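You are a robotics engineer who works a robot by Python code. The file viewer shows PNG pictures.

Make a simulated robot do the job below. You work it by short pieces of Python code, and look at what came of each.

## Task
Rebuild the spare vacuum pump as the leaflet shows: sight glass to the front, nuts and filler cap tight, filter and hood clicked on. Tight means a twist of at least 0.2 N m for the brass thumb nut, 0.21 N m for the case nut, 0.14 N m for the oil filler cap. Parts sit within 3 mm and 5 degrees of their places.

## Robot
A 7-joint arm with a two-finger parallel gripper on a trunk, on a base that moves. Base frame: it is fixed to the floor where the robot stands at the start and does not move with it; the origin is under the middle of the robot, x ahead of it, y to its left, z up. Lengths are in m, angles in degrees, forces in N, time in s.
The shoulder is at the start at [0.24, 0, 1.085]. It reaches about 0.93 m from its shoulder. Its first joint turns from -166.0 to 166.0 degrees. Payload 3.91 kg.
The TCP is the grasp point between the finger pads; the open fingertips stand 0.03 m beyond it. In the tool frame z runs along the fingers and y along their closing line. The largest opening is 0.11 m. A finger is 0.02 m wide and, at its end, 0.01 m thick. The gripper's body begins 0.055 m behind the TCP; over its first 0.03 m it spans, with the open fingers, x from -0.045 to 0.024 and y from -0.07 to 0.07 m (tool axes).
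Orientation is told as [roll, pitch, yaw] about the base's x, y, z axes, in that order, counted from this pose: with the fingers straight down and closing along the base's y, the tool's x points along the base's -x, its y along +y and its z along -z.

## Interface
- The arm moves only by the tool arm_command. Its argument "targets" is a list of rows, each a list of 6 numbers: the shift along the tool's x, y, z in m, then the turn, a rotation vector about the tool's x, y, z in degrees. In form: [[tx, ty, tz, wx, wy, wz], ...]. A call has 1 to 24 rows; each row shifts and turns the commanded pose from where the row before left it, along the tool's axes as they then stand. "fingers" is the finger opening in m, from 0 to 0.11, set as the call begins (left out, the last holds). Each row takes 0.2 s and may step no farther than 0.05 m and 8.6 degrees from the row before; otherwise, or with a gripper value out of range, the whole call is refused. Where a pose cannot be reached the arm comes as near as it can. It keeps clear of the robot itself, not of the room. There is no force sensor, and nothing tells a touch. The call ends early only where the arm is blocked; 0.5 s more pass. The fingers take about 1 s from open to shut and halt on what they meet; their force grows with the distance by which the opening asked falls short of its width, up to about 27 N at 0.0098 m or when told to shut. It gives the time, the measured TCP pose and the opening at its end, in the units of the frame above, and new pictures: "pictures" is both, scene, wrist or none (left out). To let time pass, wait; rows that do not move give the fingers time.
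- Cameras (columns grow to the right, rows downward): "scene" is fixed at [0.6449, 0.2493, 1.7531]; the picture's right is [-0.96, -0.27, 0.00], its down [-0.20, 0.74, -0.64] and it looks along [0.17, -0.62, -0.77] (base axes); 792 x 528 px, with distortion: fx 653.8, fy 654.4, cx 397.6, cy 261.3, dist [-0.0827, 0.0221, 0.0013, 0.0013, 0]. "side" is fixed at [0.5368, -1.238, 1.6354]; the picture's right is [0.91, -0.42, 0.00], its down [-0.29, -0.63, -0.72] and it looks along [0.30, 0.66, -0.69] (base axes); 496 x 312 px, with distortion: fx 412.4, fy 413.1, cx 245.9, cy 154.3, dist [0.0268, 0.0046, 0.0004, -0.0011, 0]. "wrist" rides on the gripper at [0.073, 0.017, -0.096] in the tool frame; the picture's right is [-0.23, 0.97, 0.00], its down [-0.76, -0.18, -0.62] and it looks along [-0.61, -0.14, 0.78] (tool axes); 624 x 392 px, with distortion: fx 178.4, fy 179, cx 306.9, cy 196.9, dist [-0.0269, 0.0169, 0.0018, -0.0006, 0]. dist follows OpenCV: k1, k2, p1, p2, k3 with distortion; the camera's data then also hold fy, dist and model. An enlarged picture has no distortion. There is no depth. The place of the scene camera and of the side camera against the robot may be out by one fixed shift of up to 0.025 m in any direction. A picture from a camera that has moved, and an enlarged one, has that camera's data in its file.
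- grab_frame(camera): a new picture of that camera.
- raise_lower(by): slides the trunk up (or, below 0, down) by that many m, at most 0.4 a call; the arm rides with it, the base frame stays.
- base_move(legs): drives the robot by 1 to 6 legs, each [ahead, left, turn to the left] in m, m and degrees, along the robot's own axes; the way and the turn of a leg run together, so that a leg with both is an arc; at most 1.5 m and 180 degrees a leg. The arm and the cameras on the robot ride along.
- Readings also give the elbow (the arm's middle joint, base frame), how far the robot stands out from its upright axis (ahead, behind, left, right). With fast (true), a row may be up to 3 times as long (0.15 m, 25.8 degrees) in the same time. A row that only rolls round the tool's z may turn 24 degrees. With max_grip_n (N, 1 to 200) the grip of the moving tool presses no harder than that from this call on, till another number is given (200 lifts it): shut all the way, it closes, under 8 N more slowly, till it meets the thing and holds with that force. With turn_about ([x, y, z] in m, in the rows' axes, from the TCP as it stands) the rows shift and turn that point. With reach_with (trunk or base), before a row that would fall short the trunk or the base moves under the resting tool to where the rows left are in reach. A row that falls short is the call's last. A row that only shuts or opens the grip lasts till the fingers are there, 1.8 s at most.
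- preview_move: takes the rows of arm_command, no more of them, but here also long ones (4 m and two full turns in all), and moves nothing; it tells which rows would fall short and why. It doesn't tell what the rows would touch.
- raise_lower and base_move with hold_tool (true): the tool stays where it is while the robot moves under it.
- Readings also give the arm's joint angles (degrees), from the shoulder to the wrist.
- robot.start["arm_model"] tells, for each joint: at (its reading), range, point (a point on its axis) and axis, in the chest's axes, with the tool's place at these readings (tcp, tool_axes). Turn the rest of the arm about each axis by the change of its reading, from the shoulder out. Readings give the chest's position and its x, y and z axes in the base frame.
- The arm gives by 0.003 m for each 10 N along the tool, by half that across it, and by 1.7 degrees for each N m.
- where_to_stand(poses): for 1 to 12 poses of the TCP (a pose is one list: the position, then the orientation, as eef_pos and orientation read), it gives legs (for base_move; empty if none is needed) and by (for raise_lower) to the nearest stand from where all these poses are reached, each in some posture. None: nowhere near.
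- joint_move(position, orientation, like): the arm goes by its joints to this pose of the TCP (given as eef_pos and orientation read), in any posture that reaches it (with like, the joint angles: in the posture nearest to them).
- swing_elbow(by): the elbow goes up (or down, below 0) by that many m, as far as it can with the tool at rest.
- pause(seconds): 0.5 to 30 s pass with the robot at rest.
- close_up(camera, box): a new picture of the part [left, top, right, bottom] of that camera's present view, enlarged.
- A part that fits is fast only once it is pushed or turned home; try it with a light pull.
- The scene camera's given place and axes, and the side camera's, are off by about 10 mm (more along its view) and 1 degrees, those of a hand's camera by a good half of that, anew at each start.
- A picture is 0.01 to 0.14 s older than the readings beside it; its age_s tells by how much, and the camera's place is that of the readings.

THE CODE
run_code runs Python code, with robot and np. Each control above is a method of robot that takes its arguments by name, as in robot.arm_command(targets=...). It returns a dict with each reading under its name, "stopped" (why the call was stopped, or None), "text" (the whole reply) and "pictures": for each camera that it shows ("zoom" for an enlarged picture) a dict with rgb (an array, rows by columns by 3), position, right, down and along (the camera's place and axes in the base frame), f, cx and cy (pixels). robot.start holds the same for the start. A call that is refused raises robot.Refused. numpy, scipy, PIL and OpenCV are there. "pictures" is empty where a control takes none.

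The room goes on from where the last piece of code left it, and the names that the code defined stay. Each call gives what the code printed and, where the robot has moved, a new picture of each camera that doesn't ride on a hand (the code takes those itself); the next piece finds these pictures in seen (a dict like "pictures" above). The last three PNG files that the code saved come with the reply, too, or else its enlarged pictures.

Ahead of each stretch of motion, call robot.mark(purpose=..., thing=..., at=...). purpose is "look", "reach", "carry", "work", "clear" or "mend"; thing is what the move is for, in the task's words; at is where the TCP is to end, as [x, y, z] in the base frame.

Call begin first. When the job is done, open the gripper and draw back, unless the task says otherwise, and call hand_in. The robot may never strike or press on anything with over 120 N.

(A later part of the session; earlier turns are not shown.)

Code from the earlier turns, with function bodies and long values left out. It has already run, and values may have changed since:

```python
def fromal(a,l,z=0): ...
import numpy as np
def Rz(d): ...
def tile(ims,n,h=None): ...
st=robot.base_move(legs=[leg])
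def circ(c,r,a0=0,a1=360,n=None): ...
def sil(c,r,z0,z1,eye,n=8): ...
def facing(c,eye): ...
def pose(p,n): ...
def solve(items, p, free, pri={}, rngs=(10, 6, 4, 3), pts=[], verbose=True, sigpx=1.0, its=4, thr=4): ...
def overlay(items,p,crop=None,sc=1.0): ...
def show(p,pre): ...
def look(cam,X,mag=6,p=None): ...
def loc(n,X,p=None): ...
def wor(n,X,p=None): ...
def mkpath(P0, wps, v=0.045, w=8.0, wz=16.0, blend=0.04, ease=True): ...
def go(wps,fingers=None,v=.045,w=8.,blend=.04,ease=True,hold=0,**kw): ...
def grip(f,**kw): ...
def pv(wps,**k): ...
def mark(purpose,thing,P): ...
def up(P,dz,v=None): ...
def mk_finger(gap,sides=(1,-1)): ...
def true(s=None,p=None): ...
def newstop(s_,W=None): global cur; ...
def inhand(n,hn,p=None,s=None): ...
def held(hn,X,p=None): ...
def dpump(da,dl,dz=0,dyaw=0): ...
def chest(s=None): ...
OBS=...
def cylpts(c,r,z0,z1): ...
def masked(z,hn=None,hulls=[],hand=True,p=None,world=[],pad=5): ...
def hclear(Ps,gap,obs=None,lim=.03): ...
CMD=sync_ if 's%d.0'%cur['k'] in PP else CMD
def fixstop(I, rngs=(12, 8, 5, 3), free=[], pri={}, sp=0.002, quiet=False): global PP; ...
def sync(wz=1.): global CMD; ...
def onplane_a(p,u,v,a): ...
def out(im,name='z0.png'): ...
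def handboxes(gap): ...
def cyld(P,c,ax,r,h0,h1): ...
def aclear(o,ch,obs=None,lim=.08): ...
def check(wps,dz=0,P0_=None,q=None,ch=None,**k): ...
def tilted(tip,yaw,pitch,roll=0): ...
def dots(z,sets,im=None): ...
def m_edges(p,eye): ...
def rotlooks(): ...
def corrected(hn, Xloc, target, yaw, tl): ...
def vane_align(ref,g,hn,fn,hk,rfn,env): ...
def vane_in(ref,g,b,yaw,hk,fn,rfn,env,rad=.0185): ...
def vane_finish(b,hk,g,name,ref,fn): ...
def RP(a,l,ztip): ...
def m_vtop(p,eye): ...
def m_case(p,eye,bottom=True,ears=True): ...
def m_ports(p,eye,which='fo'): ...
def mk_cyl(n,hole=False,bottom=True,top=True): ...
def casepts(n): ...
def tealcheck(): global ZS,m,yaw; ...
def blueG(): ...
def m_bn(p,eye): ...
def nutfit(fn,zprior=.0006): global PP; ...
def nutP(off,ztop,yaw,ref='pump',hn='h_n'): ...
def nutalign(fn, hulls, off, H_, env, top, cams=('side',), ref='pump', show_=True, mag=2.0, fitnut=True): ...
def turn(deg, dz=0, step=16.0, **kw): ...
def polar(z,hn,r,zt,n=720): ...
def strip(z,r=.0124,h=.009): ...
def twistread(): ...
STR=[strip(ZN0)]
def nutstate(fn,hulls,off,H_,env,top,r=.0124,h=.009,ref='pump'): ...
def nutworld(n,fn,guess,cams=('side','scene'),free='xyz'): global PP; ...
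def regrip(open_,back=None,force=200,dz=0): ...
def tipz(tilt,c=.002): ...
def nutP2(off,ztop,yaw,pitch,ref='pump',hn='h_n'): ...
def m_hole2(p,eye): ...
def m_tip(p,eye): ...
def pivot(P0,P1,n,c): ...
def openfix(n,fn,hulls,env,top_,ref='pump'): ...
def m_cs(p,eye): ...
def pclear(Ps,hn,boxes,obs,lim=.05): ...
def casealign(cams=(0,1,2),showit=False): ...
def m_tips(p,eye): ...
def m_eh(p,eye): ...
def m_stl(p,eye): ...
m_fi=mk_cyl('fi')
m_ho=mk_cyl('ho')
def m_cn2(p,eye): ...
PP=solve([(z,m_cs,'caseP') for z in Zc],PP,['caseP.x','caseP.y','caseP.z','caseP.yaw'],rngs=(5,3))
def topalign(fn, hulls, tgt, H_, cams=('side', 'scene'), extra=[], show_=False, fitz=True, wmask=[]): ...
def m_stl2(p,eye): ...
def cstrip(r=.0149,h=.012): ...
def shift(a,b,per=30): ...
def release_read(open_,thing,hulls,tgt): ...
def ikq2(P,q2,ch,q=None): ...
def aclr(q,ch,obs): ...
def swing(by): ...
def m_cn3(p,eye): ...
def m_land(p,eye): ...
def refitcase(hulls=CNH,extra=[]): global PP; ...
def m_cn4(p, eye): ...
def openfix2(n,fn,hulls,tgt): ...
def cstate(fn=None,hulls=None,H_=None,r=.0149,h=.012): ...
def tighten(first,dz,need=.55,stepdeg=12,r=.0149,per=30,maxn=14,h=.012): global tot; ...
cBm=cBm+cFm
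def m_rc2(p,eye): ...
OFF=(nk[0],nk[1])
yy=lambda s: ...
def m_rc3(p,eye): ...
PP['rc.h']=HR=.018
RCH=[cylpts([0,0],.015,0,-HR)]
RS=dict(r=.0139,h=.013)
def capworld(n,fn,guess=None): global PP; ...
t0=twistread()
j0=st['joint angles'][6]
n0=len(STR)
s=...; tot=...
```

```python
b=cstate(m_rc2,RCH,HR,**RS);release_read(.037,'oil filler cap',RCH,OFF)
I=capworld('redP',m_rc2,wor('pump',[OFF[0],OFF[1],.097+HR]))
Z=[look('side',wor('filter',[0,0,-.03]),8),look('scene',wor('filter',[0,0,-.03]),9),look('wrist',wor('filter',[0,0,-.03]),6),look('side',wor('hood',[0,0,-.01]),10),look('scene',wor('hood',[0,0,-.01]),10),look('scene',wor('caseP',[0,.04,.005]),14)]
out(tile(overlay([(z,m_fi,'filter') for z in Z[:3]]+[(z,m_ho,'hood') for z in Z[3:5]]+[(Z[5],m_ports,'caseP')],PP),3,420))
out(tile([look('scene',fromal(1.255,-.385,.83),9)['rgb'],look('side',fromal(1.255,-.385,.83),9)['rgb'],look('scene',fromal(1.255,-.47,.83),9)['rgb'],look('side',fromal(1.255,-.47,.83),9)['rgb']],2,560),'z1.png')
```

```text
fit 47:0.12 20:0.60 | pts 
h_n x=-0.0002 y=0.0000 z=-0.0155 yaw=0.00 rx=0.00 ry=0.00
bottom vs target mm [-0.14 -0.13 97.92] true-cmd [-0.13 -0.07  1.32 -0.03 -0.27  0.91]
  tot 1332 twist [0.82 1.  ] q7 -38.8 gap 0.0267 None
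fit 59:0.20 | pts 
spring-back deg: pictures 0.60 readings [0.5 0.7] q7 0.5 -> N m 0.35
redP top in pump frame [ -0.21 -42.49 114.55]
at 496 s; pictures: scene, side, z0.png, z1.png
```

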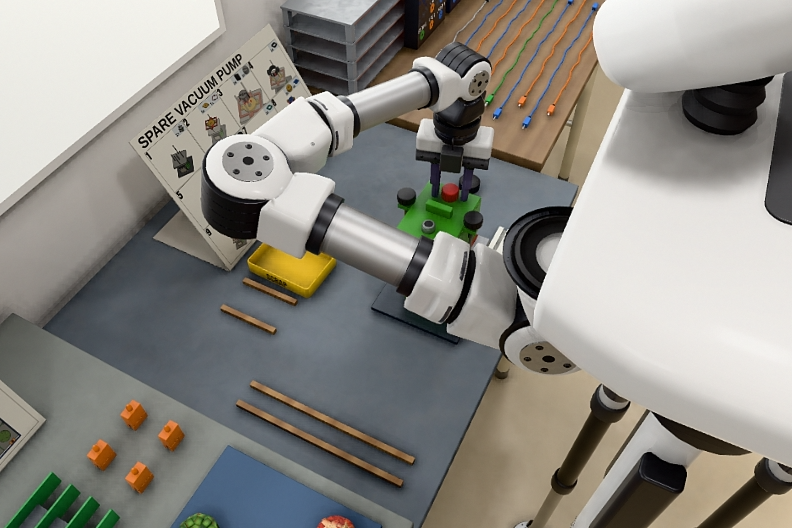

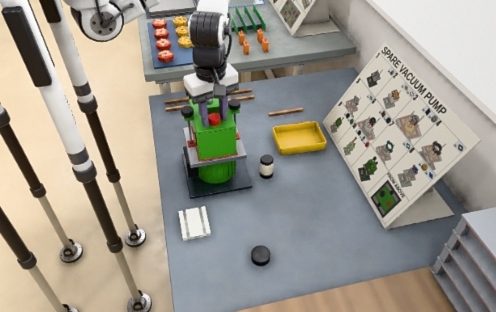

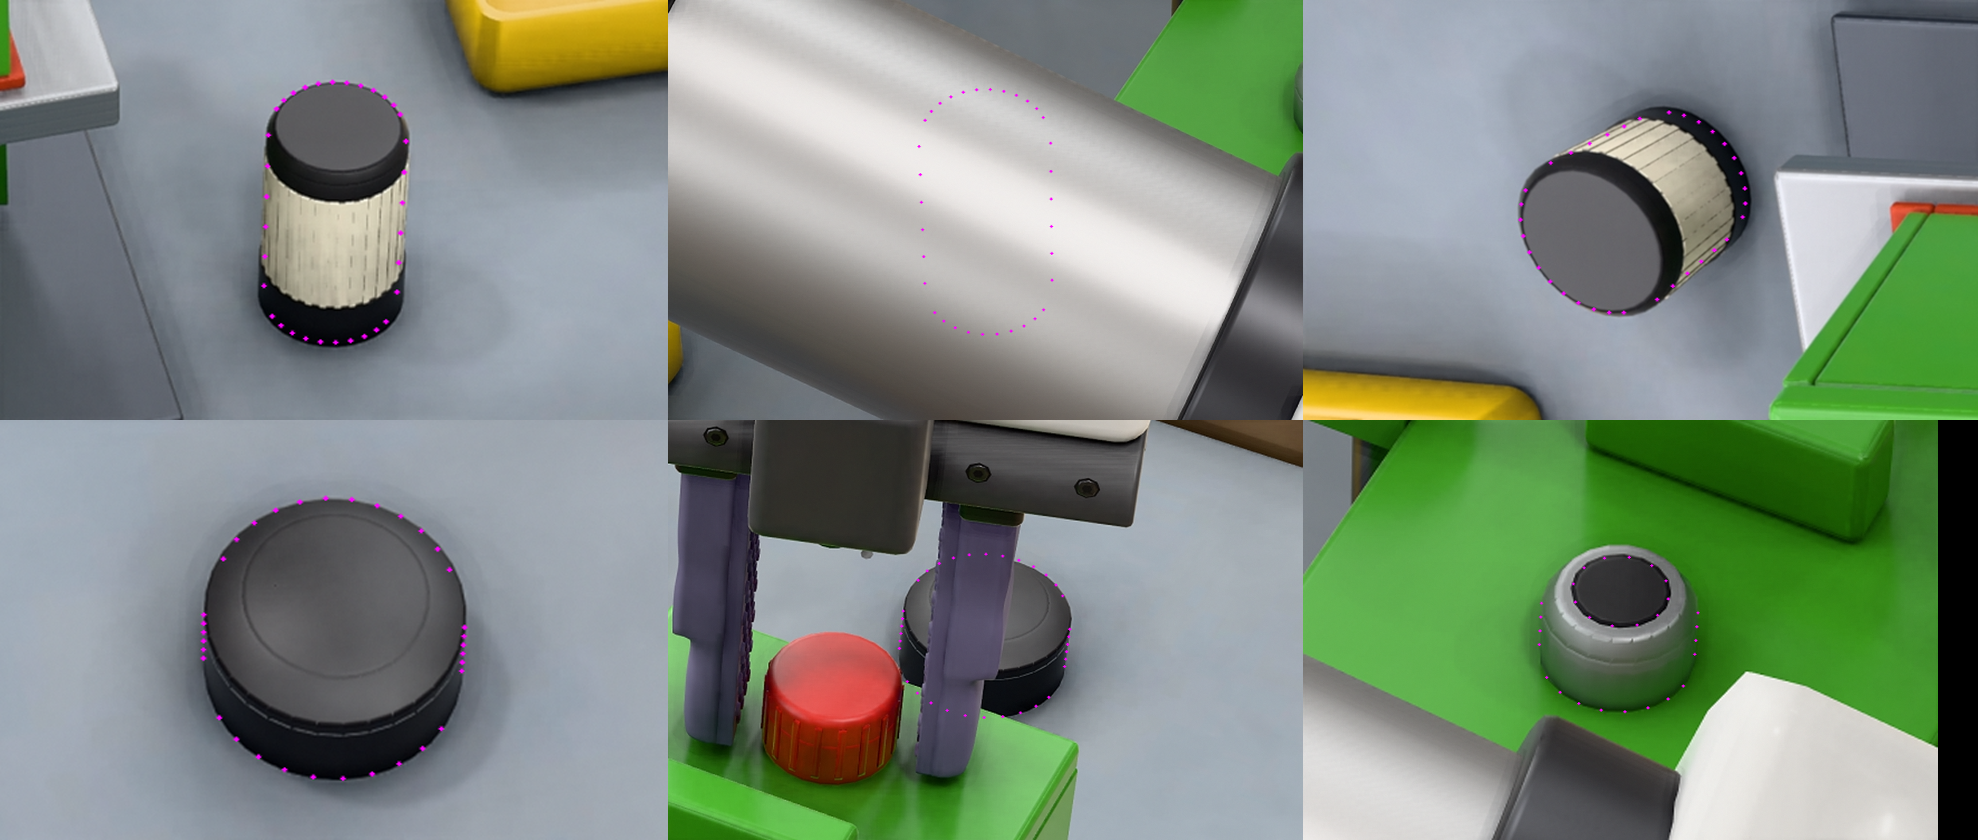

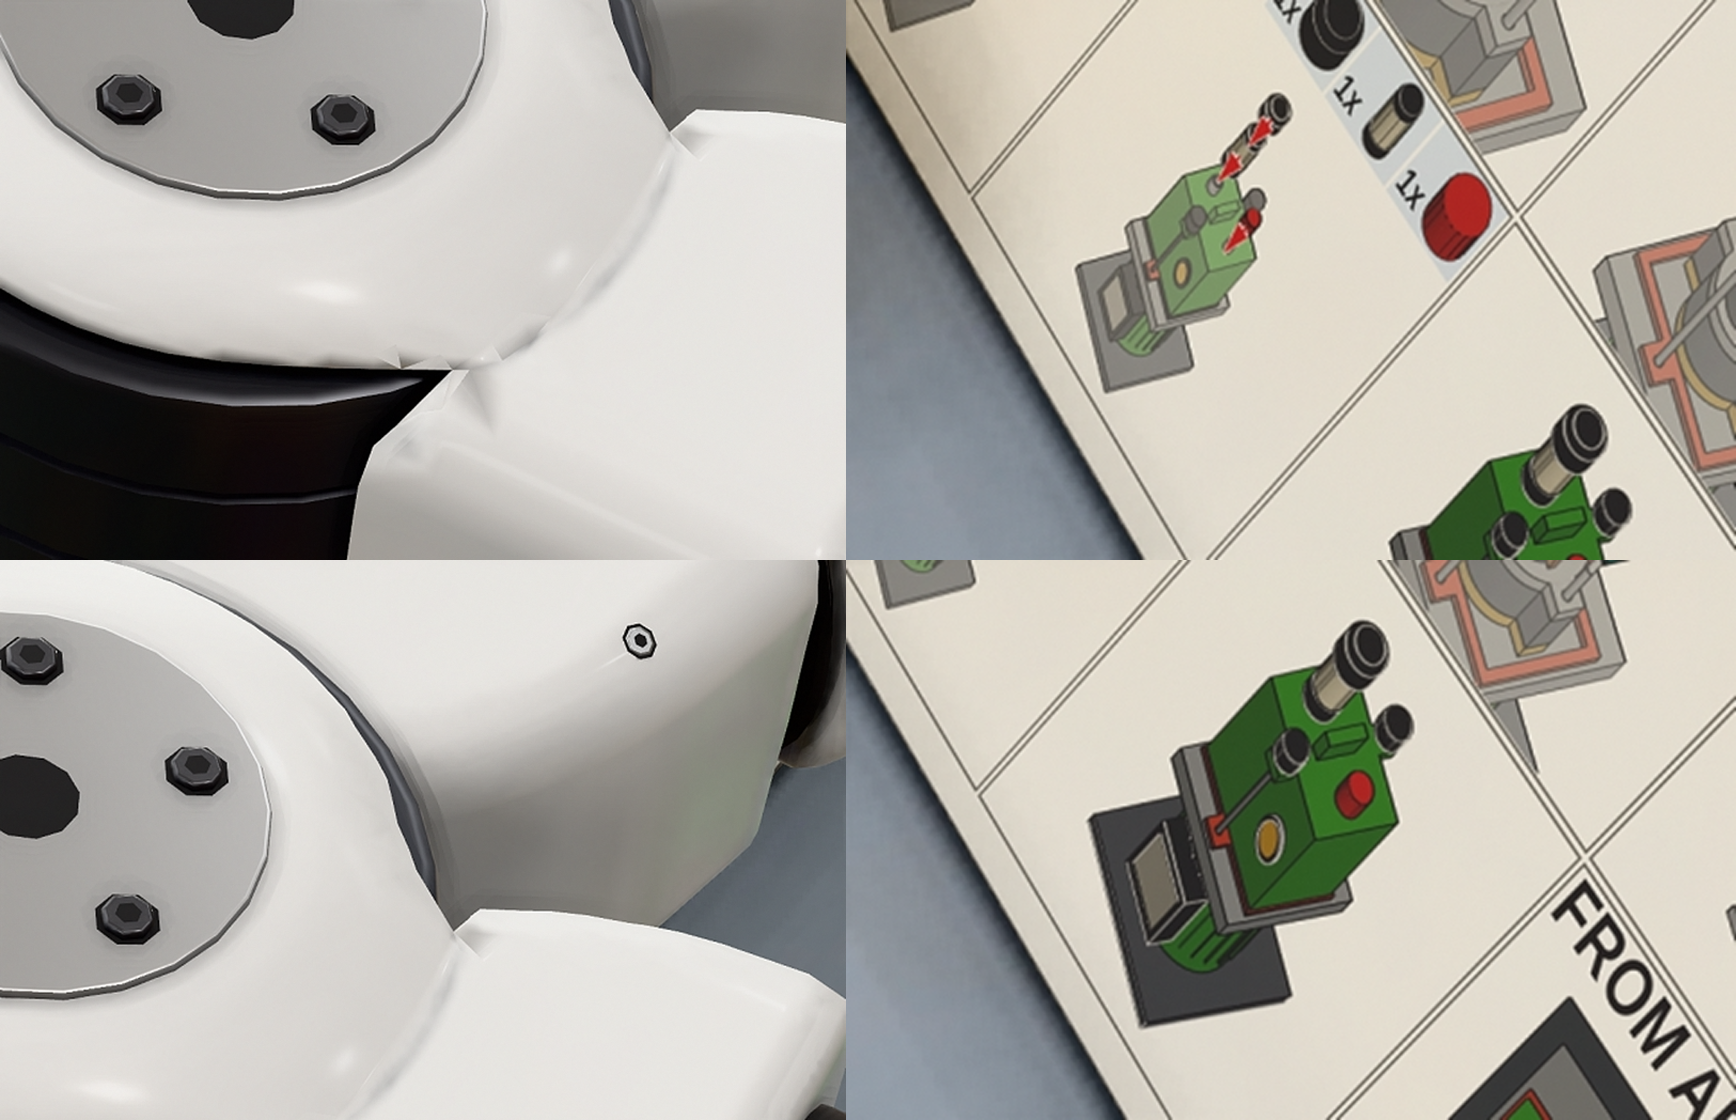

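```python
OBS['cap']=np.vstack([circ(wor('redP',[0,0,z]),.0145,n=16)[0] for z in(0,-.008,-.016)])
rPm=[cylpts(wor('redP',[0,0,0]),.015,wor('redP',[0,0,0])[2],wor('redP',[0,0,-.018])[2])];cBm=cBm+rPm
X=pose(PP,'filter')[0];print(CMD[5])
for yaw in range(90,260,15):
    G=np.r_[X[:2],X[2]+.008,0,0,yaw];print(yaw,end=' ');hclear([up(G,z) for z in np.arange(0,.22,.01)],.052,obs=['deck','case','cnutB','leaf'],lim=.06)
G=np.r_[X[:2],X[2]+.008,0,0,150]
a=up(CMD,.045,.025);m_=np.r_[X[:2]+Rz(-10.8)[:2,:2]@[.005,0],1.075,0,0,G[5]]
wps=[a,m_,up(G,.12),up(G,.045),up(G,.026,.015)]
for q2 in(None,88): check(wps+[G],q=None if q2 is None else ikq2(CMD,q2,chest())[0],blend=.03)
hclear(mkpath(CMD,[w[:6] for w in wps],v=.008,blend=.03),.052)
```

```text
93.99999999999982
90 hand clearance {'deck': (0.0063, 'rail'), 'case': (0.0171, 'rail'), 'cnutB': (0.0181, 'rail')}
105 hand clearance {'deck': (0.0063, 'rail'), 'case': (0.0248, 'wrist'), 'cnutB': (0.0257, 'wrist')}
120 hand clearance {'deck': (0.0071, 'rail'), 'case': (0.0243, 'box'), 'cnutB': (0.024, 'box')}
135 hand clearance {'deck': (0.0126, 'rail'), 'case': (0.0263, 'box'), 'cnutB': (0.0271, 'box')}
150 hand clearance {'deck': (0.0159, 'box'), 'case': (0.0273, 'box'), 'cnutB': (0.026, 'box')}
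165 hand clearance {'deck': (0.0179, 'box'), 'case': (0.0241, 'box'), 'cnutB': (0.0242, 'box')}
180 hand clearance {'deck': (0.0166, 'box'), 'case': (0.0267, 'wrist'), 'cnutB': (0.0246, 'wrist')}
195 hand clearance {'deck': (0.016, 'box'), 'case': (0.0194, 'rail'), 'cnutB': (0.0145, 'rail')}
210 hand clearance {'deck': (0.009, 'rail'), 'case': (0.0104, 'rail'), 'cnutB': (0.0103, 'rail')}
225 hand clearance {'deck': (0.0063, 'rail'), 'case': (0.0133, 'rail'), 'cnutB': (0.0141, 'rail')}
240 hand clearance {'deck': (0.0063, 'rail'), 'case': (0.0143, 'rail'), 'cnutB': (0.013, 'rail')}
255 hand clearance {'deck': (0.0069, 'rail'), 'case': (0.0103, 'rail'), 'cnutB': (0.0103, 'rail')}
arm {'studs': (0.04, 'link'), 'case': (0.026, 'link'), 'cnutB': (0.025, 'link'), 'cap': (0.073, 'link'), 'deck': (0.068, 'link')}
  err 0.0000 qmin [-20.  97.  79. 109.  68.  69. -75.] qmax [-14. 112. 110. 129.  91.  87. -37.] end [-14.  97. 110. 110.  91.  69. -75.]
arm {'studs': (0.04, 'link'), 'case': (0.026, 'link'), 'cnutB': (0.025, 'link'), 'cap': (0.073, 'link'), 'deck': (0.068, 'link')}
  err 0.0000 qmin [-19.  78.  71. 109.  77.  87. -74.] qmax [-12.  94.  97. 129. 103. 105. -42.] end [-19.  78.  97. 110. 103.  87. -73.]
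hand clearance {'studs': (0.0297, 'fin-1'), 'case': (0.0027, 'tip-1'), 'cnutB': (0.0166, 'fin-1'), 'cap': (0.0116, 'tip+1'), 'filter': (0.0098, 'tip+1')}
at 496 s; pictures: none, as the robot has not moved
```

```python
G[5]=155;m_[5]=150
mark('clear','oil filler cap',a[:6]);go([up(CMD,.03,.02)],quiet=True,ease=False)
wps=[np.r_[fromal(.93,-.378,1.08),0,0,125],m_,up(G,.12),up(G,.045),up(G,.026,.015)];hclear(mkpath(CMD,[w[:6] for w in wps],v=.008,blend=.03),.052)
mark('reach','filter',G);go(wps,fingers=.052,blend=.03);assert not st['stopped']
PP.update({'fi.rt':.0157,'fi.rb':.0185,'fi.r':.0182,'fi.hb':.012})
def m_fi2(p,eye):
    fa=facing((0,0),eye);h=p['fi.h']
    return [circ([0,0,0],p['fi.rt'],fa+110,fa+250,14),circ([0,0,-h+.0005],p['fi.rb']-.0004,fa-60,fa+60,10)]+sil((0,0),p['fi.rb'],-h+.002,-h+.009,eye,4)+sil((0,0),p['fi.r'],-h+.015,-.013,eye,6)
Z=[look('wrist',wor('filter',[0,0,-.02]),4.5),look('side',wor('filter',[0,0,-.02]),7),look('scene',wor('filter',[0,0,-.02]),8)]
out(tile(overlay([(z,m_fi2,'filter') for z in Z]+[(z,mk_finger(cur['gap']),'h_f') for z in Z],PP),2,560))
```

```text
hand clearance {'case': (0.0178, 'tip+1'), 'cnutB': (0.0215, 'tip-1'), 'cap': (0.0186, 'tip+1'), 'filter': (0.0097, 'tip-1')}
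t=499.7 stopped: None | meas [ 0.9097 -0.5555  0.8744] [  0.11   0.07 155.33] | meas-cmd mm [ 0.8 -0.4 -1.4] [0.11 0.07 0.33] | gap 0.0517 | q [-15.9, 94.9, 105.8, 110.6, 91.0, 73.4, -80.0] | chest [0.5039, -0.1942, 1.1622]
at 500 s; pictures: scene, side, z0.png
```

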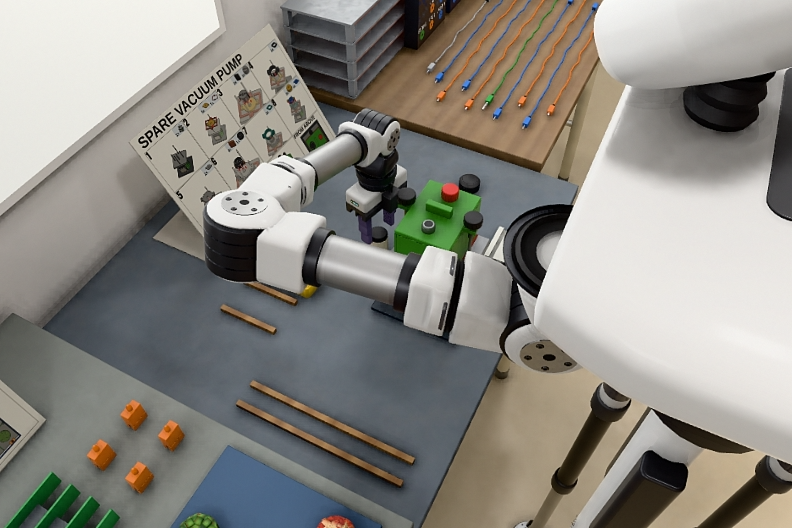

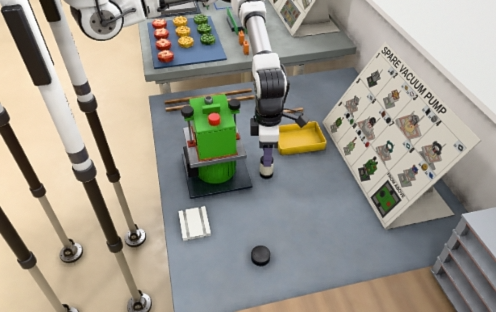

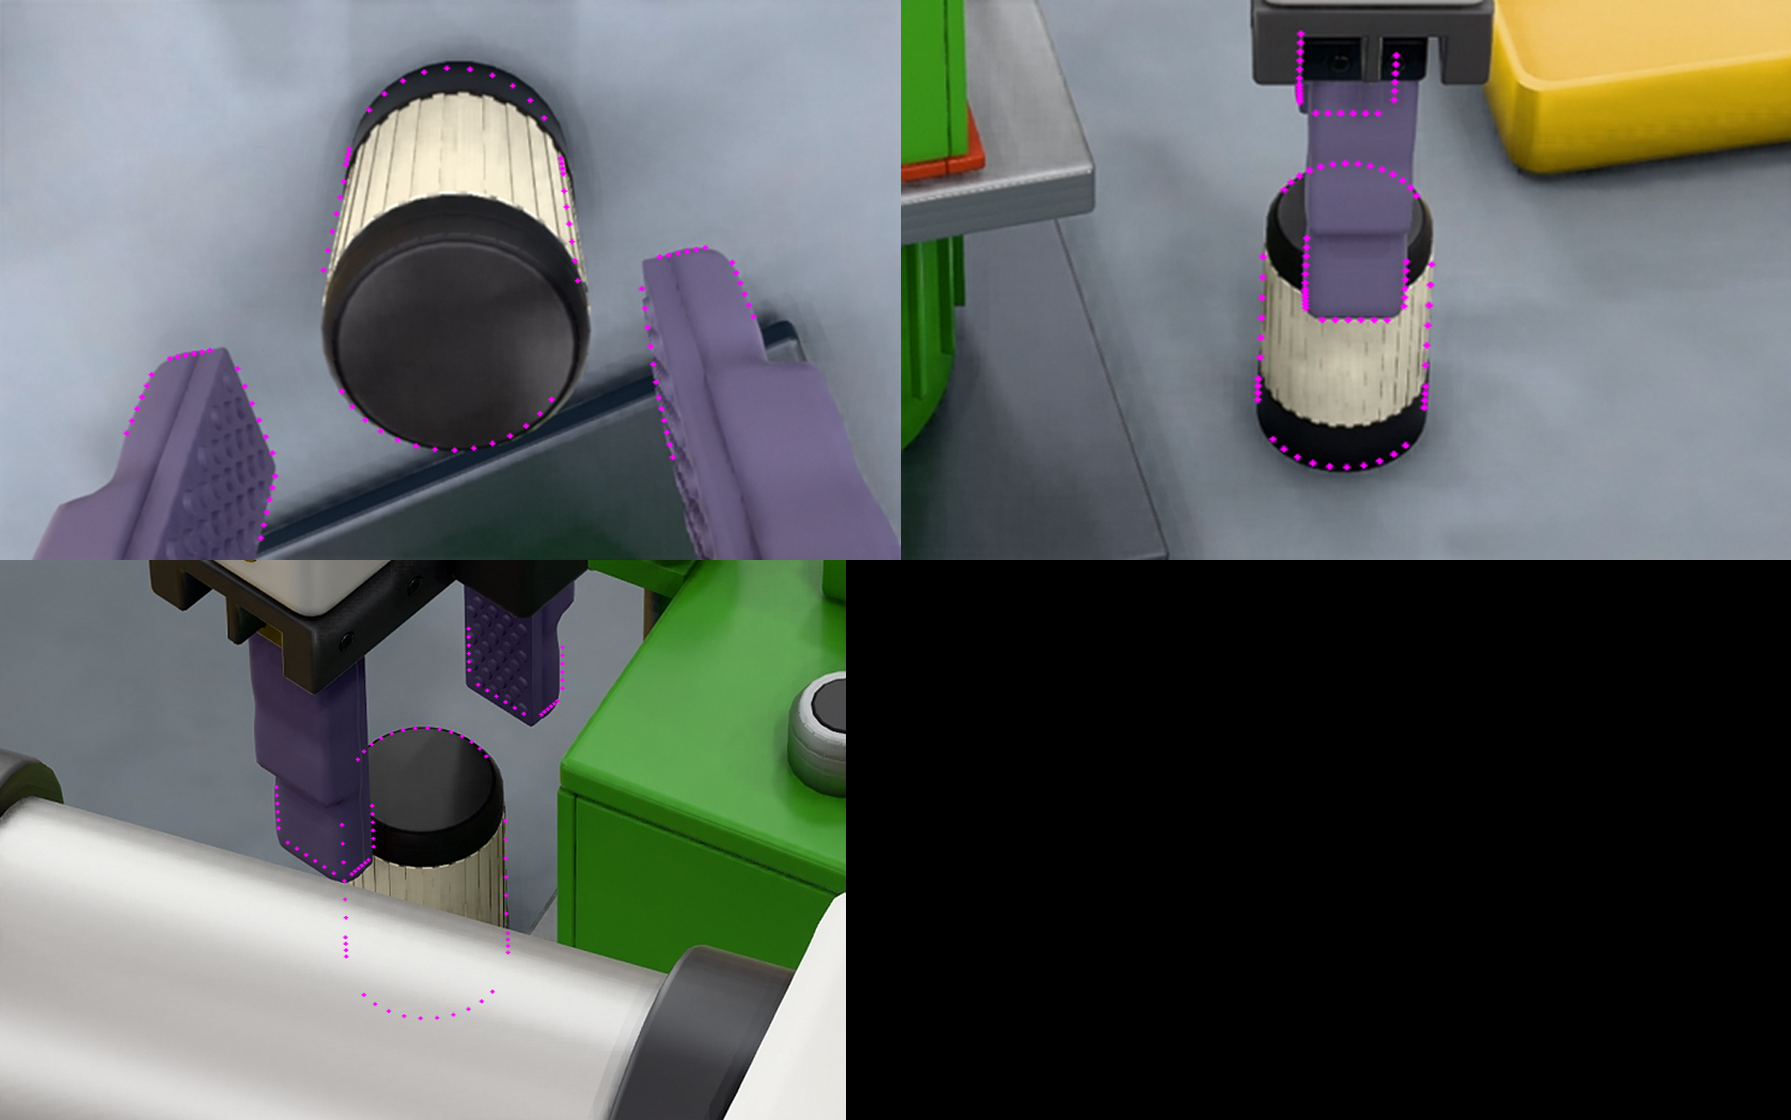

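```python
def m_fi2t(p,eye):
    q=dict(p);q['fi.h']=p['filter.z']-p['table.z'];return m_fi2(q,eye)
armmask=[]
zsc=masked(Z[2],pad=3);mm=zsc['mask'].copy();hh,ww=mm.shape;yy_,xx_=np.mgrid[:hh,:ww];mm&=(yy_/hh)<(.40+.40*xx_/ww);zsc['mask']=mm
I=[(masked(Z[0],pad=3),m_fi2t,'filter'),(masked(Z[1],pad=3),m_fi2t,'filter'),(zsc,m_fi2t,'filter'),(Z[1],mk_finger(cur['gap']),'h_f',.6),(Z[2],mk_finger(cur['gap']),'h_f',.6)]
fixstop(I,free=['filter.x','filter.y','filter.z','fi.rt','fi.rb','fi.r'],rngs=(12,8,5,3));PP['fi.h']=PP['filter.z']-PP['table.z']
print({k:round(PP[k]*1e3,2) for k in('fi.h','fi.rt','fi.rb','fi.r')},np.round((pose(PP,'filter')[0]-X)*1e3,2),np.round((true()-CMD)*[1e3,1e3,1e3,1,1,1],2))
out(tile(overlay([(z,m_fi2,'filter') for z in Z],PP),3,420))
```

```text
fit 44:0.84 32:0.51 15:0.53 35:0.94 47:0.40 | pts 
{'fi.h': np.float64(62.56), 'fi.rt': np.float64(15.7), 'fi.rb': np.float64(18.5), 'fi.r': np.float64(18.2)} [ 0.32 -0.18  1.8 ] [ 0.15  1.09 -1.44  0.11  0.05  0.34]
at 500 s; pictures: z0.png
```

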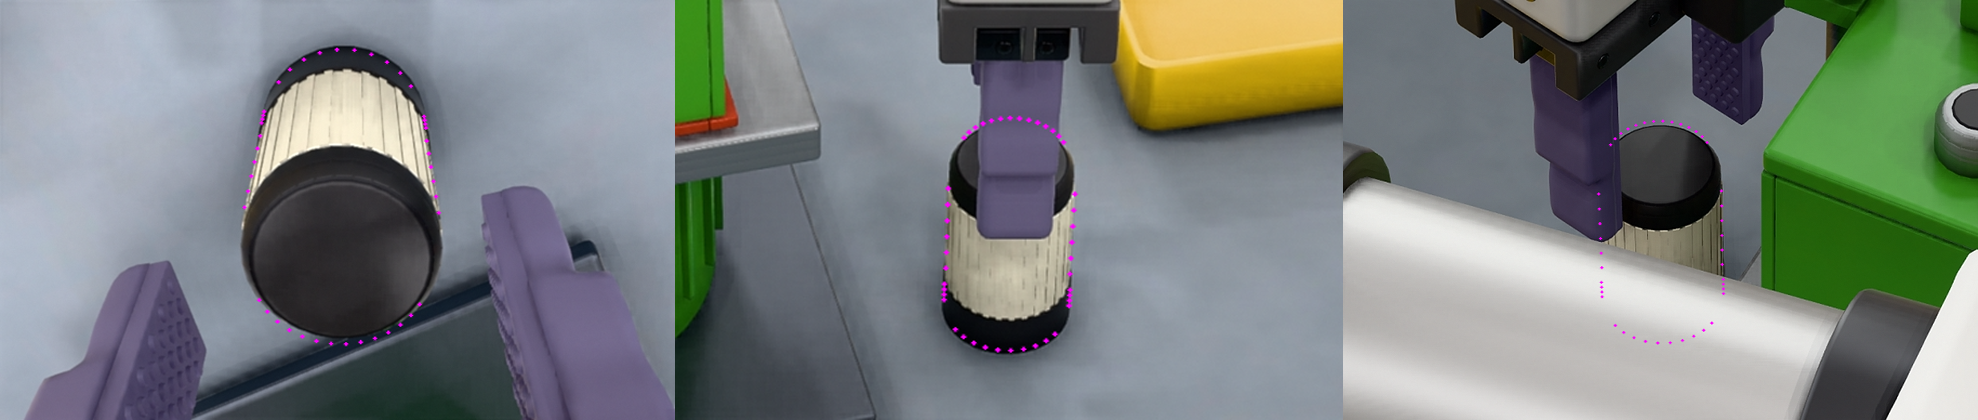

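```python
def m_fi2(p,eye,h=None):
    fa=facing((0,0),eye);h=h or p['fi.h']
    return [circ([0,0,0],p['fi.rt'],fa+110,fa+250,14),circ([0,0,-h+.0005],p['fi.rb']-.0004,fa-60,fa+60,10)]+sil((0,0),p['fi.rb'],-h+.002,-h+.009,eye,4)+sil((0,0),p['fi.r'],-h+.015,-.013,eye,6)
def m_fi2t(p,eye): return m_fi2(p,eye,p['filter.z']-p['table.z'])
PP['filter.z']=X[2];PP['fi.rb']=.019;PP['fi.rt']=.0155
I=[(masked(Z[0],pad=3),m_fi2t,'filter'),(masked(Z[1],pad=3),m_fi2t,'filter'),(zsc,m_fi2t,'filter'),(Z[1],mk_finger(cur['gap']),'h_f',.6),(Z[2],mk_finger(cur['gap']),'h_f',.6)]
fixstop(I,free=['filter.x','filter.y','filter.z','fi.rt','fi.rb','fi.r'],rngs=(8,5,3));PP['fi.h']=PP['filter.z']-PP['table.z']
print({k:round(PP[k]*1e3,2) for k in('fi.h','fi.rt','fi.rb','fi.r')},np.round((pose(PP,'filter')[0]-X)*1e3,2),np.round((true()-CMD)*[1e3,1e3,1e3,1,1,1],2))
out(tile(overlay([(z,m_fi2,'filter') for z in Z[:2]],PP),2,600))
```

```text
fit 44:0.37 32:0.35 16:0.57 29:0.32 46:0.29 | pts 
{'fi.h': np.float64(64.28), 'fi.rt': np.float64(14.7), 'fi.rb': np.float64(18.69), 'fi.r': np.float64(17.7)} [0.14 0.18 3.52] [ 0.1   1.55 -1.04  0.09  0.06  0.34]
at 500 s; pictures: z0.png
```

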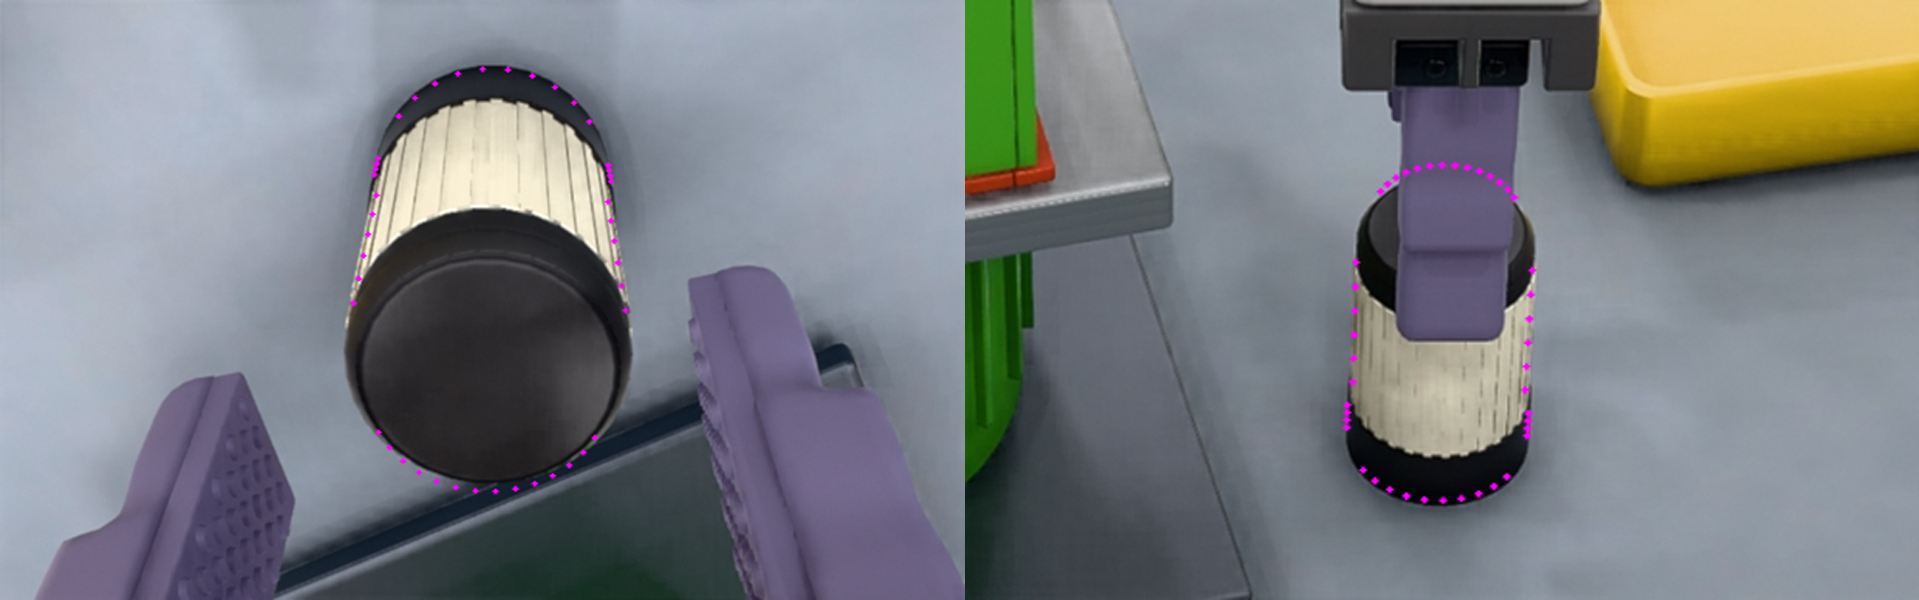

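```python
PP['filter.z']=X[2]+.0003;PP['fi.rt']=.0152
fixstop(I,free=['filter.x','filter.y','fi.rb','fi.r'],rngs=(4,3));PP['fi.h']=PP['filter.z']-PP['table.z']
print({k:round(PP[k]*1e3,2) for k in('fi.h','fi.rt','fi.rb','fi.r')},np.round((true()-CMD)*[1e3,1e3,1e3,1,1,1],2))
sync();G=np.r_[pose(PP,'filter')[0][:2],X[2]+.006,0,0,CMD[5]]
go([up(G,.022,.004),up(G,0,.010)],blend=0,ease=False,quiet=True);grip(0,max_grip_n=200)
inhand('filter','h_n');[PP.__setitem__('h_n.'+k,0.) for k in('yaw','rx','ry')];show(PP,'h_n')
zn=masked(look('wrist',held('h_n',[0,0,-.02]),4),pad=3);I=[(zn,m_fi2,'h_n')]
p=solve(I,PP,['h_n.x','h_n.y'],rngs=(8,5,3));show(p,'h_n');PP=p
out(tile(overlay(I,PP),1,600))
pt=loc('pump',wor('caseP',[PP['c.fx'],PP['c.fy'],0]));print(np.round(pt*1e3,2));OFF=(pt[0],pt[1]);HF=PP['fi.h'];FH=[cylpts([0,0],.019,0,-HF)];OBS.pop('filter',None)
H=nutP(OFF,pt[2]+PP['c.fh']+.005+HF,100)
yy=lambda s:CMD[5]+(H[5]-CMD[5])*s
wps=[up(CMD,.03,.015),np.r_[fromal(1.005,-.375,1.03),0,0,CMD[5]],np.r_[fromal(.985,-.345,1.115),0,0,yy(.3)],np.r_[H[:2],H[2]+.028,H[3:]],up(H,.010,.02),up(H,0,.006)]
Ps=mkpath(CMD,[w[:6] for w in wps],v=.005,blend=.025);check(wps,blend=.025);hclear(Ps,.036);pclear(Ps[:-6],'h_n',{'f':([-.019,-.019,-HF],[.019,.019,0])},['case','cnutB','deck']);pv(wps,blend=.025)
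```

```text
fit 28:0.52 21:0.64 7:1.73 32:0.51 47:0.32 | pts 
{'fi.h': np.float64(61.06), 'fi.rt': 15.2, 'fi.rb': np.float64(18.76), 'fi.r': np.float64(17.75)} [ 0.14  1.4  -1.14  0.1   0.07  0.34]
sync mm [ 0.1  1.4 -1.1]
t=501.8 stopped: None | meas [ 0.9093 -0.5552  0.8478] [  0.17   0.06 155.37] | meas-cmd mm [ 0.2 -0.1 -0.1] [0.17 0.06 0.37] | gap 0.0347 | q [-15.0, 92.8, 108.3, 109.4, 93.5, 71.6, -80.3] | chest [0.5039, -0.1942, 1.1622]
h_n x=0.0000 y=0.0000 z=-0.0057 yaw=0.00 rx=0.00 ry=0.00
fit 32:0.68 | pts 
h_n x=-0.0010 y=0.0002 z=-0.0057 yaw=0.00 rx=0.00 ry=0.00
[ 0.42 39.5  96.78]
arm {'studs': (0.04, 'link'), 'deck': (0.073, 'link'), 'case': (0.026, 'link'), 'cnutB': (0.025, 'link'), 'cap': (0.073, 'link')}
  err 0.0000 qmin [-32.  93.  68. 110.  64.  72. -80.] qmax [-15. 110. 108. 137.  93.  94. -39.] end [-32. 104.  72. 137.  67.  92. -39.]
hand clearance {'deck': (0.0164, 'box'), 'case': (0.0272, 'box'), 'cnutB': (0.0258, 'box')}
part clearance {'deck': (0.041, 'f'), 'case': (0.0277, 'f'), 'cnutB': (0.0295, 'f')}
16 rows; every row is in reach
at 502 s; pictures: scene, side, z0.png
```

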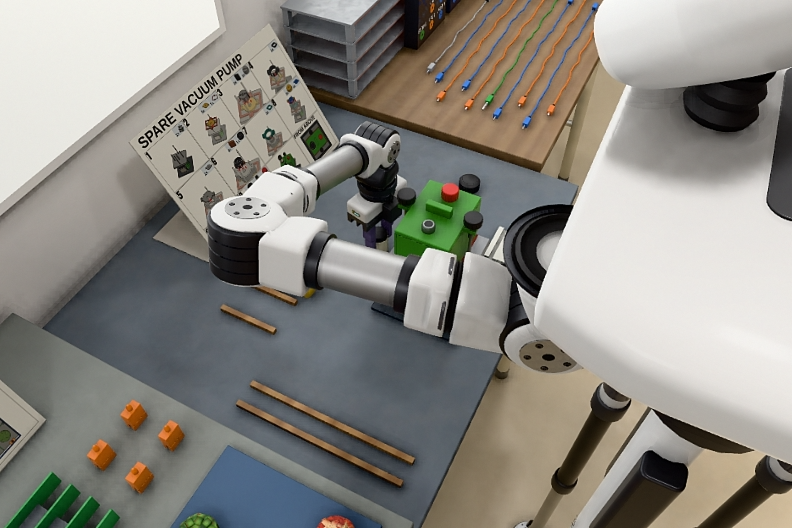

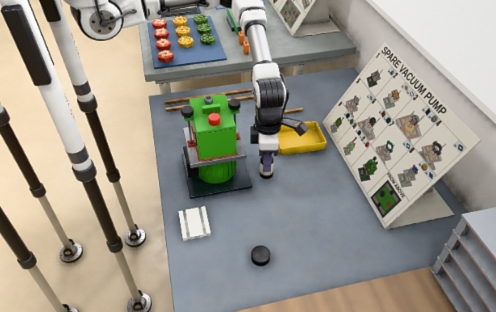

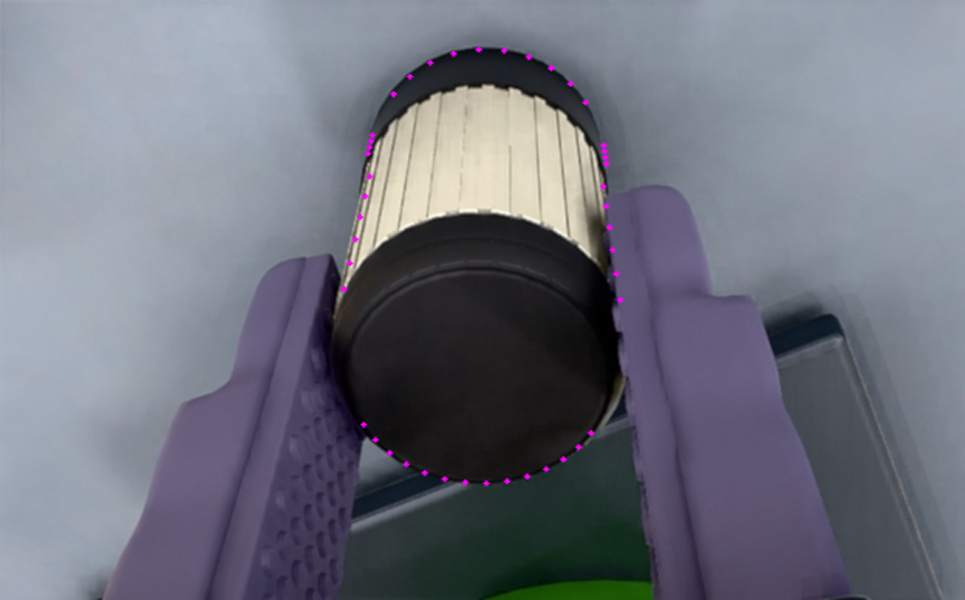

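```python
H=nutP(OFF,pt[2]+PP['c.fh']+.005+HF,90)
wps=[up(CMD,.03,.015),np.r_[fromal(1.005,-.375,1.03),0,0,CMD[5]],np.r_[fromal(.985,-.345,1.115),0,0,yy(.3)],np.r_[H[:2],H[2]+.028,H[3:]],up(H,.010,.02),up(H,0,.006)]
mark('carry','filter',up(H,-.018));go(wps,blend=.025);assert not st['stopped']
Z=[look('wrist',held('h_n',[0,0,-.03]),3.2),look('side',held('h_n',[0,0,-.04]),7),look('scene',held('h_n',[0,0,-.04]),7)]
out(tile(overlay([(z,m_fi2,'h_n') for z in Z]+[(z,m_cs,'caseP') for z in Z],PP),2,560))
```

```text
t=505.6 stopped: None | meas [ 0.7924 -0.4512  1.0808] [-0.1  -0.22 90.3 ] | meas-cmd mm [-0.8 -2.5  1.9] [-0.1  -0.22  0.3 ] | gap 0.0347 | q [-30.3, 102.0, 70.6, 136.9, 67.7, 94.2, -30.2] | chest [0.5034, -0.1946, 1.1606]
at 506 s; pictures: scene, side, z0.png
```

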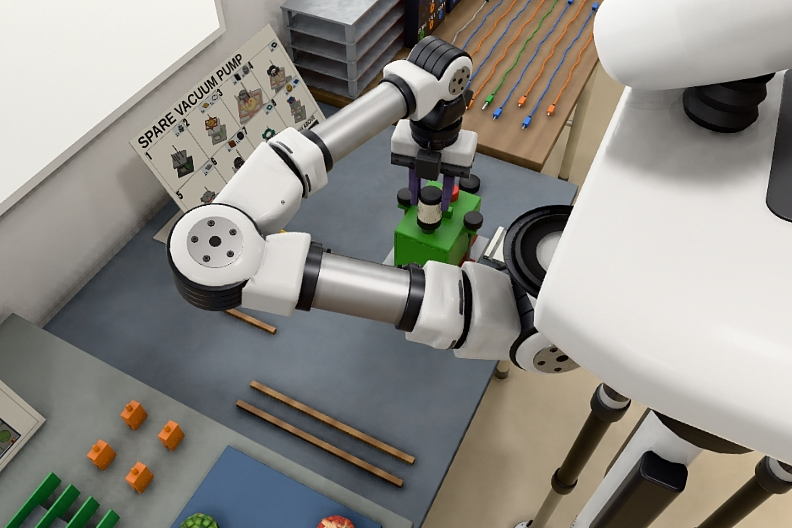

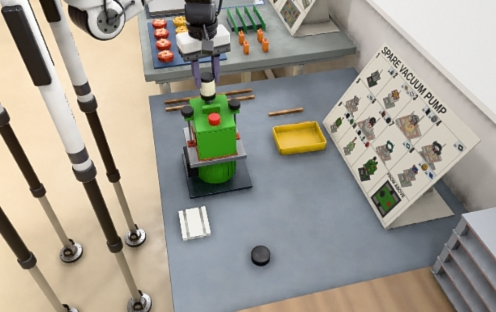

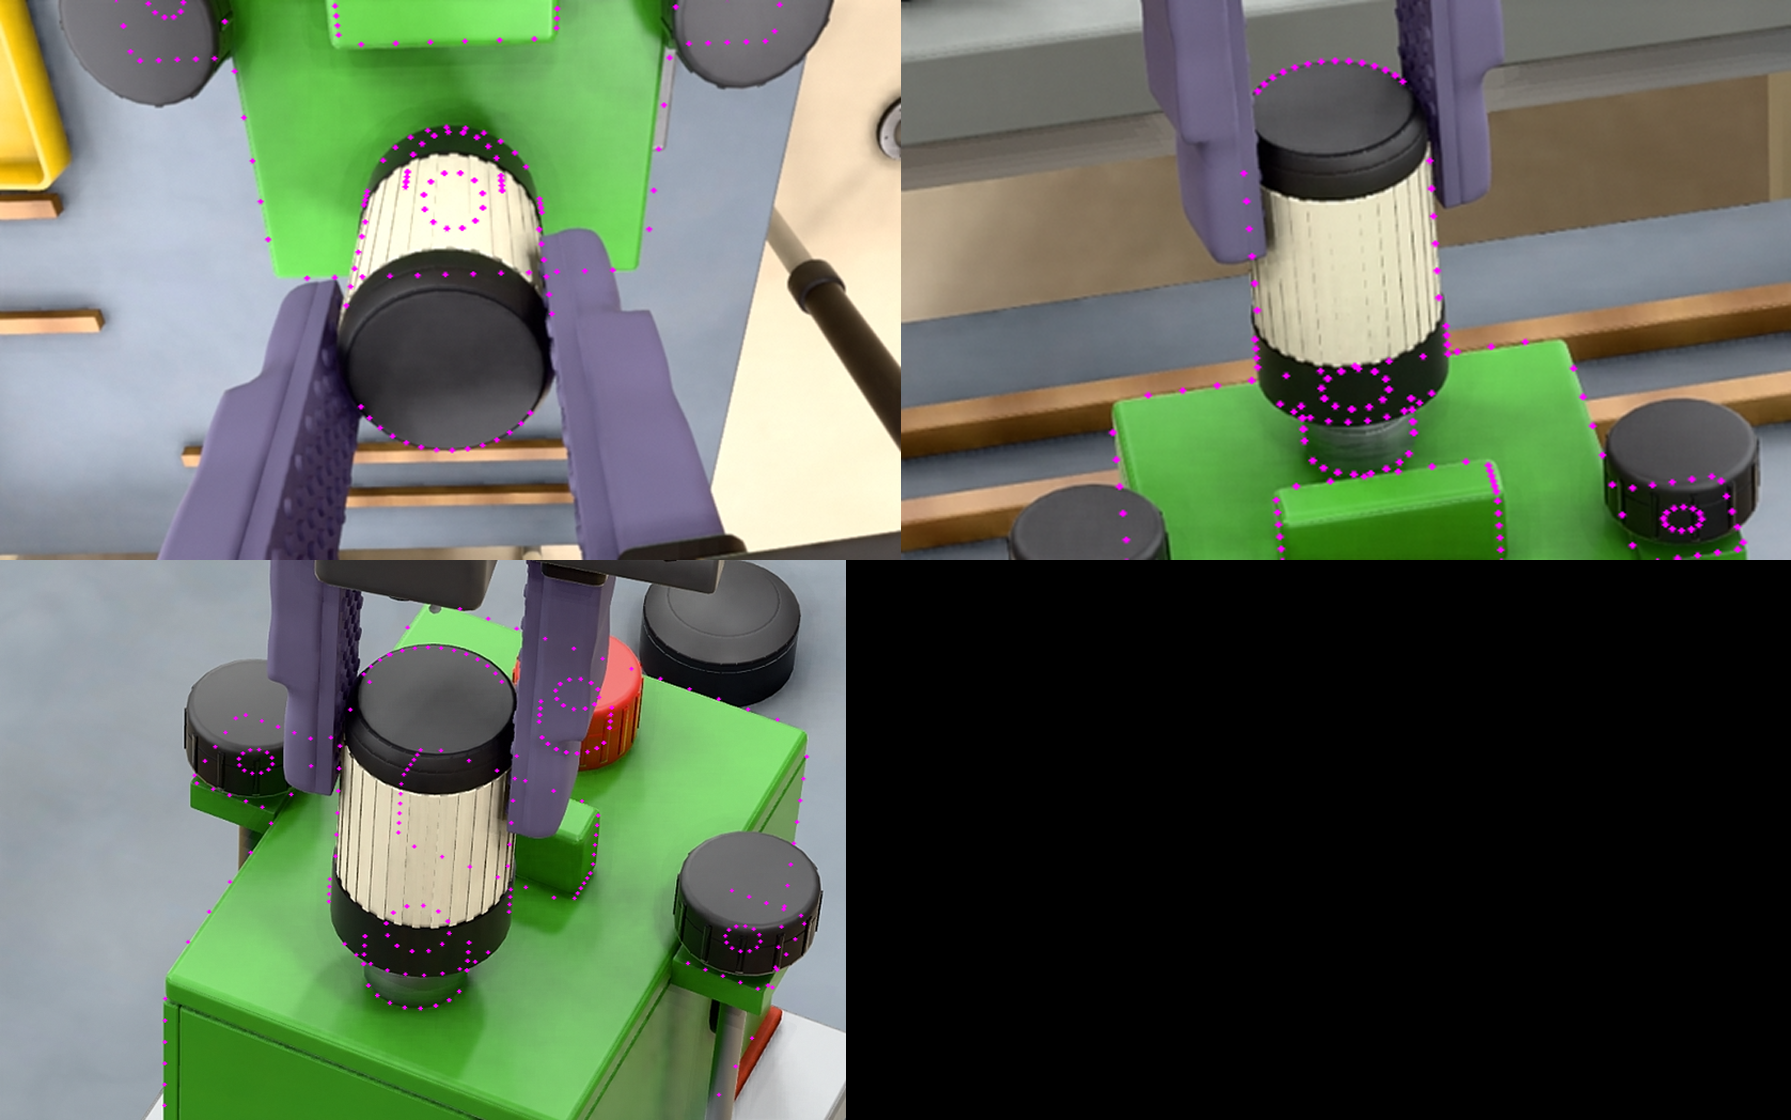

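```python
def fitheld(fn,hulls,H_,free,shape=[],show_=False,zc=-.03,mags=(3.2,7,7)):
    Z=[look('wrist',held('h_n',[0,0,zc]),mags[0]),look('side',held('h_n',[0,0,zc-.01]),mags[1]),look('scene',held('h_n',[0,0,zc-.01]),mags[2])];zw=look('wrist',wor('caseP',[0,.015,-.01]),2.0)
    I=[(masked(z,pad=3),fn,'h_n') for z in Z]+[(masked(zw,'h_n',hulls,world=cBm),m_cs,'caseP')]+[(z,mk_finger(cur['gap']),'h_f',.5) for z in Z[1:]]
    fixstop(I,free=['h_n.'+k for k in free]+shape,rngs=(8,5,3));show(PP,'h_n')
    b=loc('pump',held('h_n',[0,0,-H_]))-[OFF[0],OFF[1],0];n=Rz(-PP['pump.yaw'])@(held('h_n',[0,0,1])-held('h_n',[0,0,0]))
    print('bottom vs target mm',np.round(b*1e3,2),'tilt a,l',np.round(np.degrees(n[:2]),2),'true-cmd',np.round((true()-CMD)*[1e3,1e3,1e3,1,1,1],2))
    if show_: out(tile(overlay([(z,fn,'h_n') for z in Z],PP),3,420))
    return b,np.degrees(n[:2])
b,tl=fitheld(m_fi2,FH,HF,['x','y','z','rx','ry'],['fi.rt','fi.rb','fi.r','fi.h'],True);print({k:round(PP[k]*1e3,2) for k in('fi.h','fi.rt','fi.rb','fi.r')})
```

```text
fit 34:0.23 34:0.24 35:0.17 48:0.60 43:0.54 43:1.41 | pts 
h_n x=-0.0005 y=-0.0001 z=-0.0072 yaw=0.00 rx=-0.28 ry=0.14
bottom vs target mm [ -0.24  -0.4  114.43] tilt a,l [-0.36 -0.15] true-cmd [-1.   -0.89  1.35 -0.1  -0.22  0.29]
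{'fi.h': np.float64(61.67), 'fi.rt': np.float64(16.21), 'fi.rb': np.float64(18.79), 'fi.r': np.float64(17.93)}
at 506 s; pictures: z0.png
```

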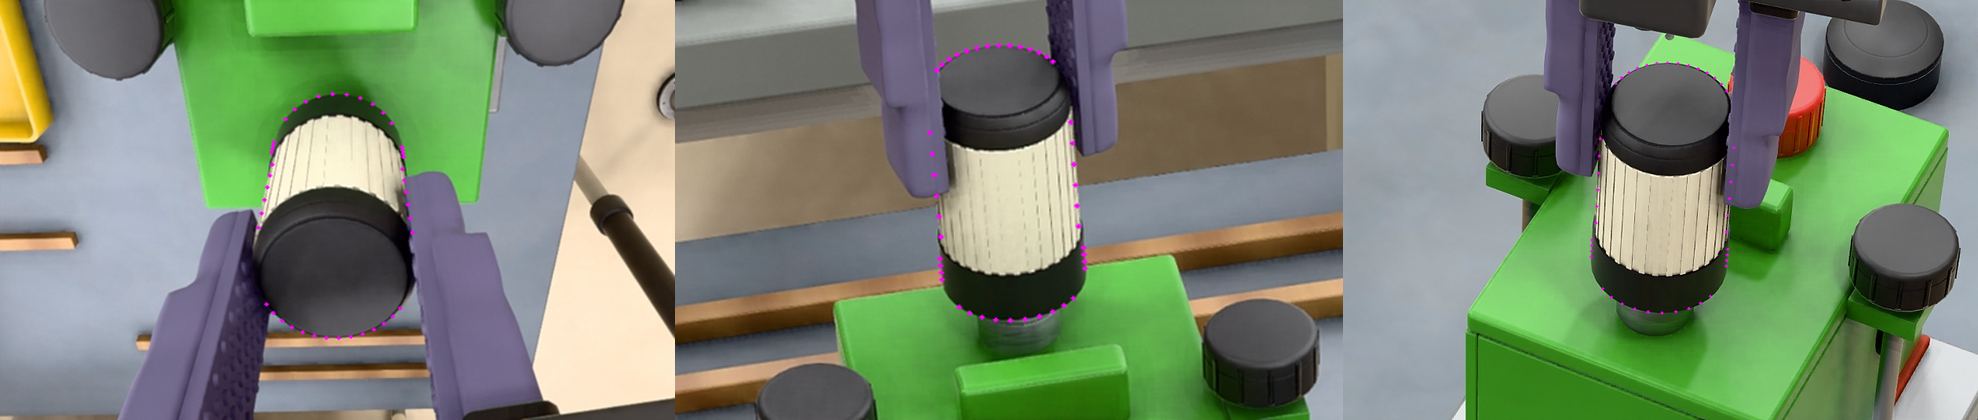

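```python
HF=PP['fi.h'];sync();H=CMD+dpump(-b[0]*.8,-b[1]*.8,0);zb=b[2]
mark('work','filter',up(H,-(zb-pt[2])))
go([up(H,-.003,.002),up(H,-(zb-.1045),.003)],blend=0,ease=False,quiet=True)
b,tl=fitheld(m_fi2,FH,HF,['x','y','z'])
assert b[2]<.106
go([up(H,-(zb-pt[2]),.003)],blend=0,ease=False,quiet=True)
b,tl=fitheld(m_fi2,FH,HF,['x','y','z'],show_=True)
```

```text
sync mm [-1.  -0.9  1.3]
fit 33:0.38 26:0.09 31:0.22 44:0.68 45:0.63 42:1.07 | pts 
h_n x=-0.0006 y=-0.0001 z=-0.0073 yaw=0.00 rx=-0.28 ry=0.14
bottom vs target mm [  0.45  -0.22 103.63] tilt a,l [-0.4  -0.11] true-cmd [ 0.38 -0.12 -0.23 -0.13 -0.17  0.28]
fit 34:0.32 25:0.26 34:0.20 45:0.78 41:0.76 42:1.10 | pts 
h_n x=-0.0006 y=-0.0001 z=-0.0072 yaw=0.00 rx=-0.28 ry=0.14
bottom vs target mm [ 0.16 -0.13 96.89] tilt a,l [-0.45 -0.13] true-cmd [ 0.05 -0.02  0.7  -0.19 -0.18  0.34]
at 508 s; pictures: scene, side, z0.png
```

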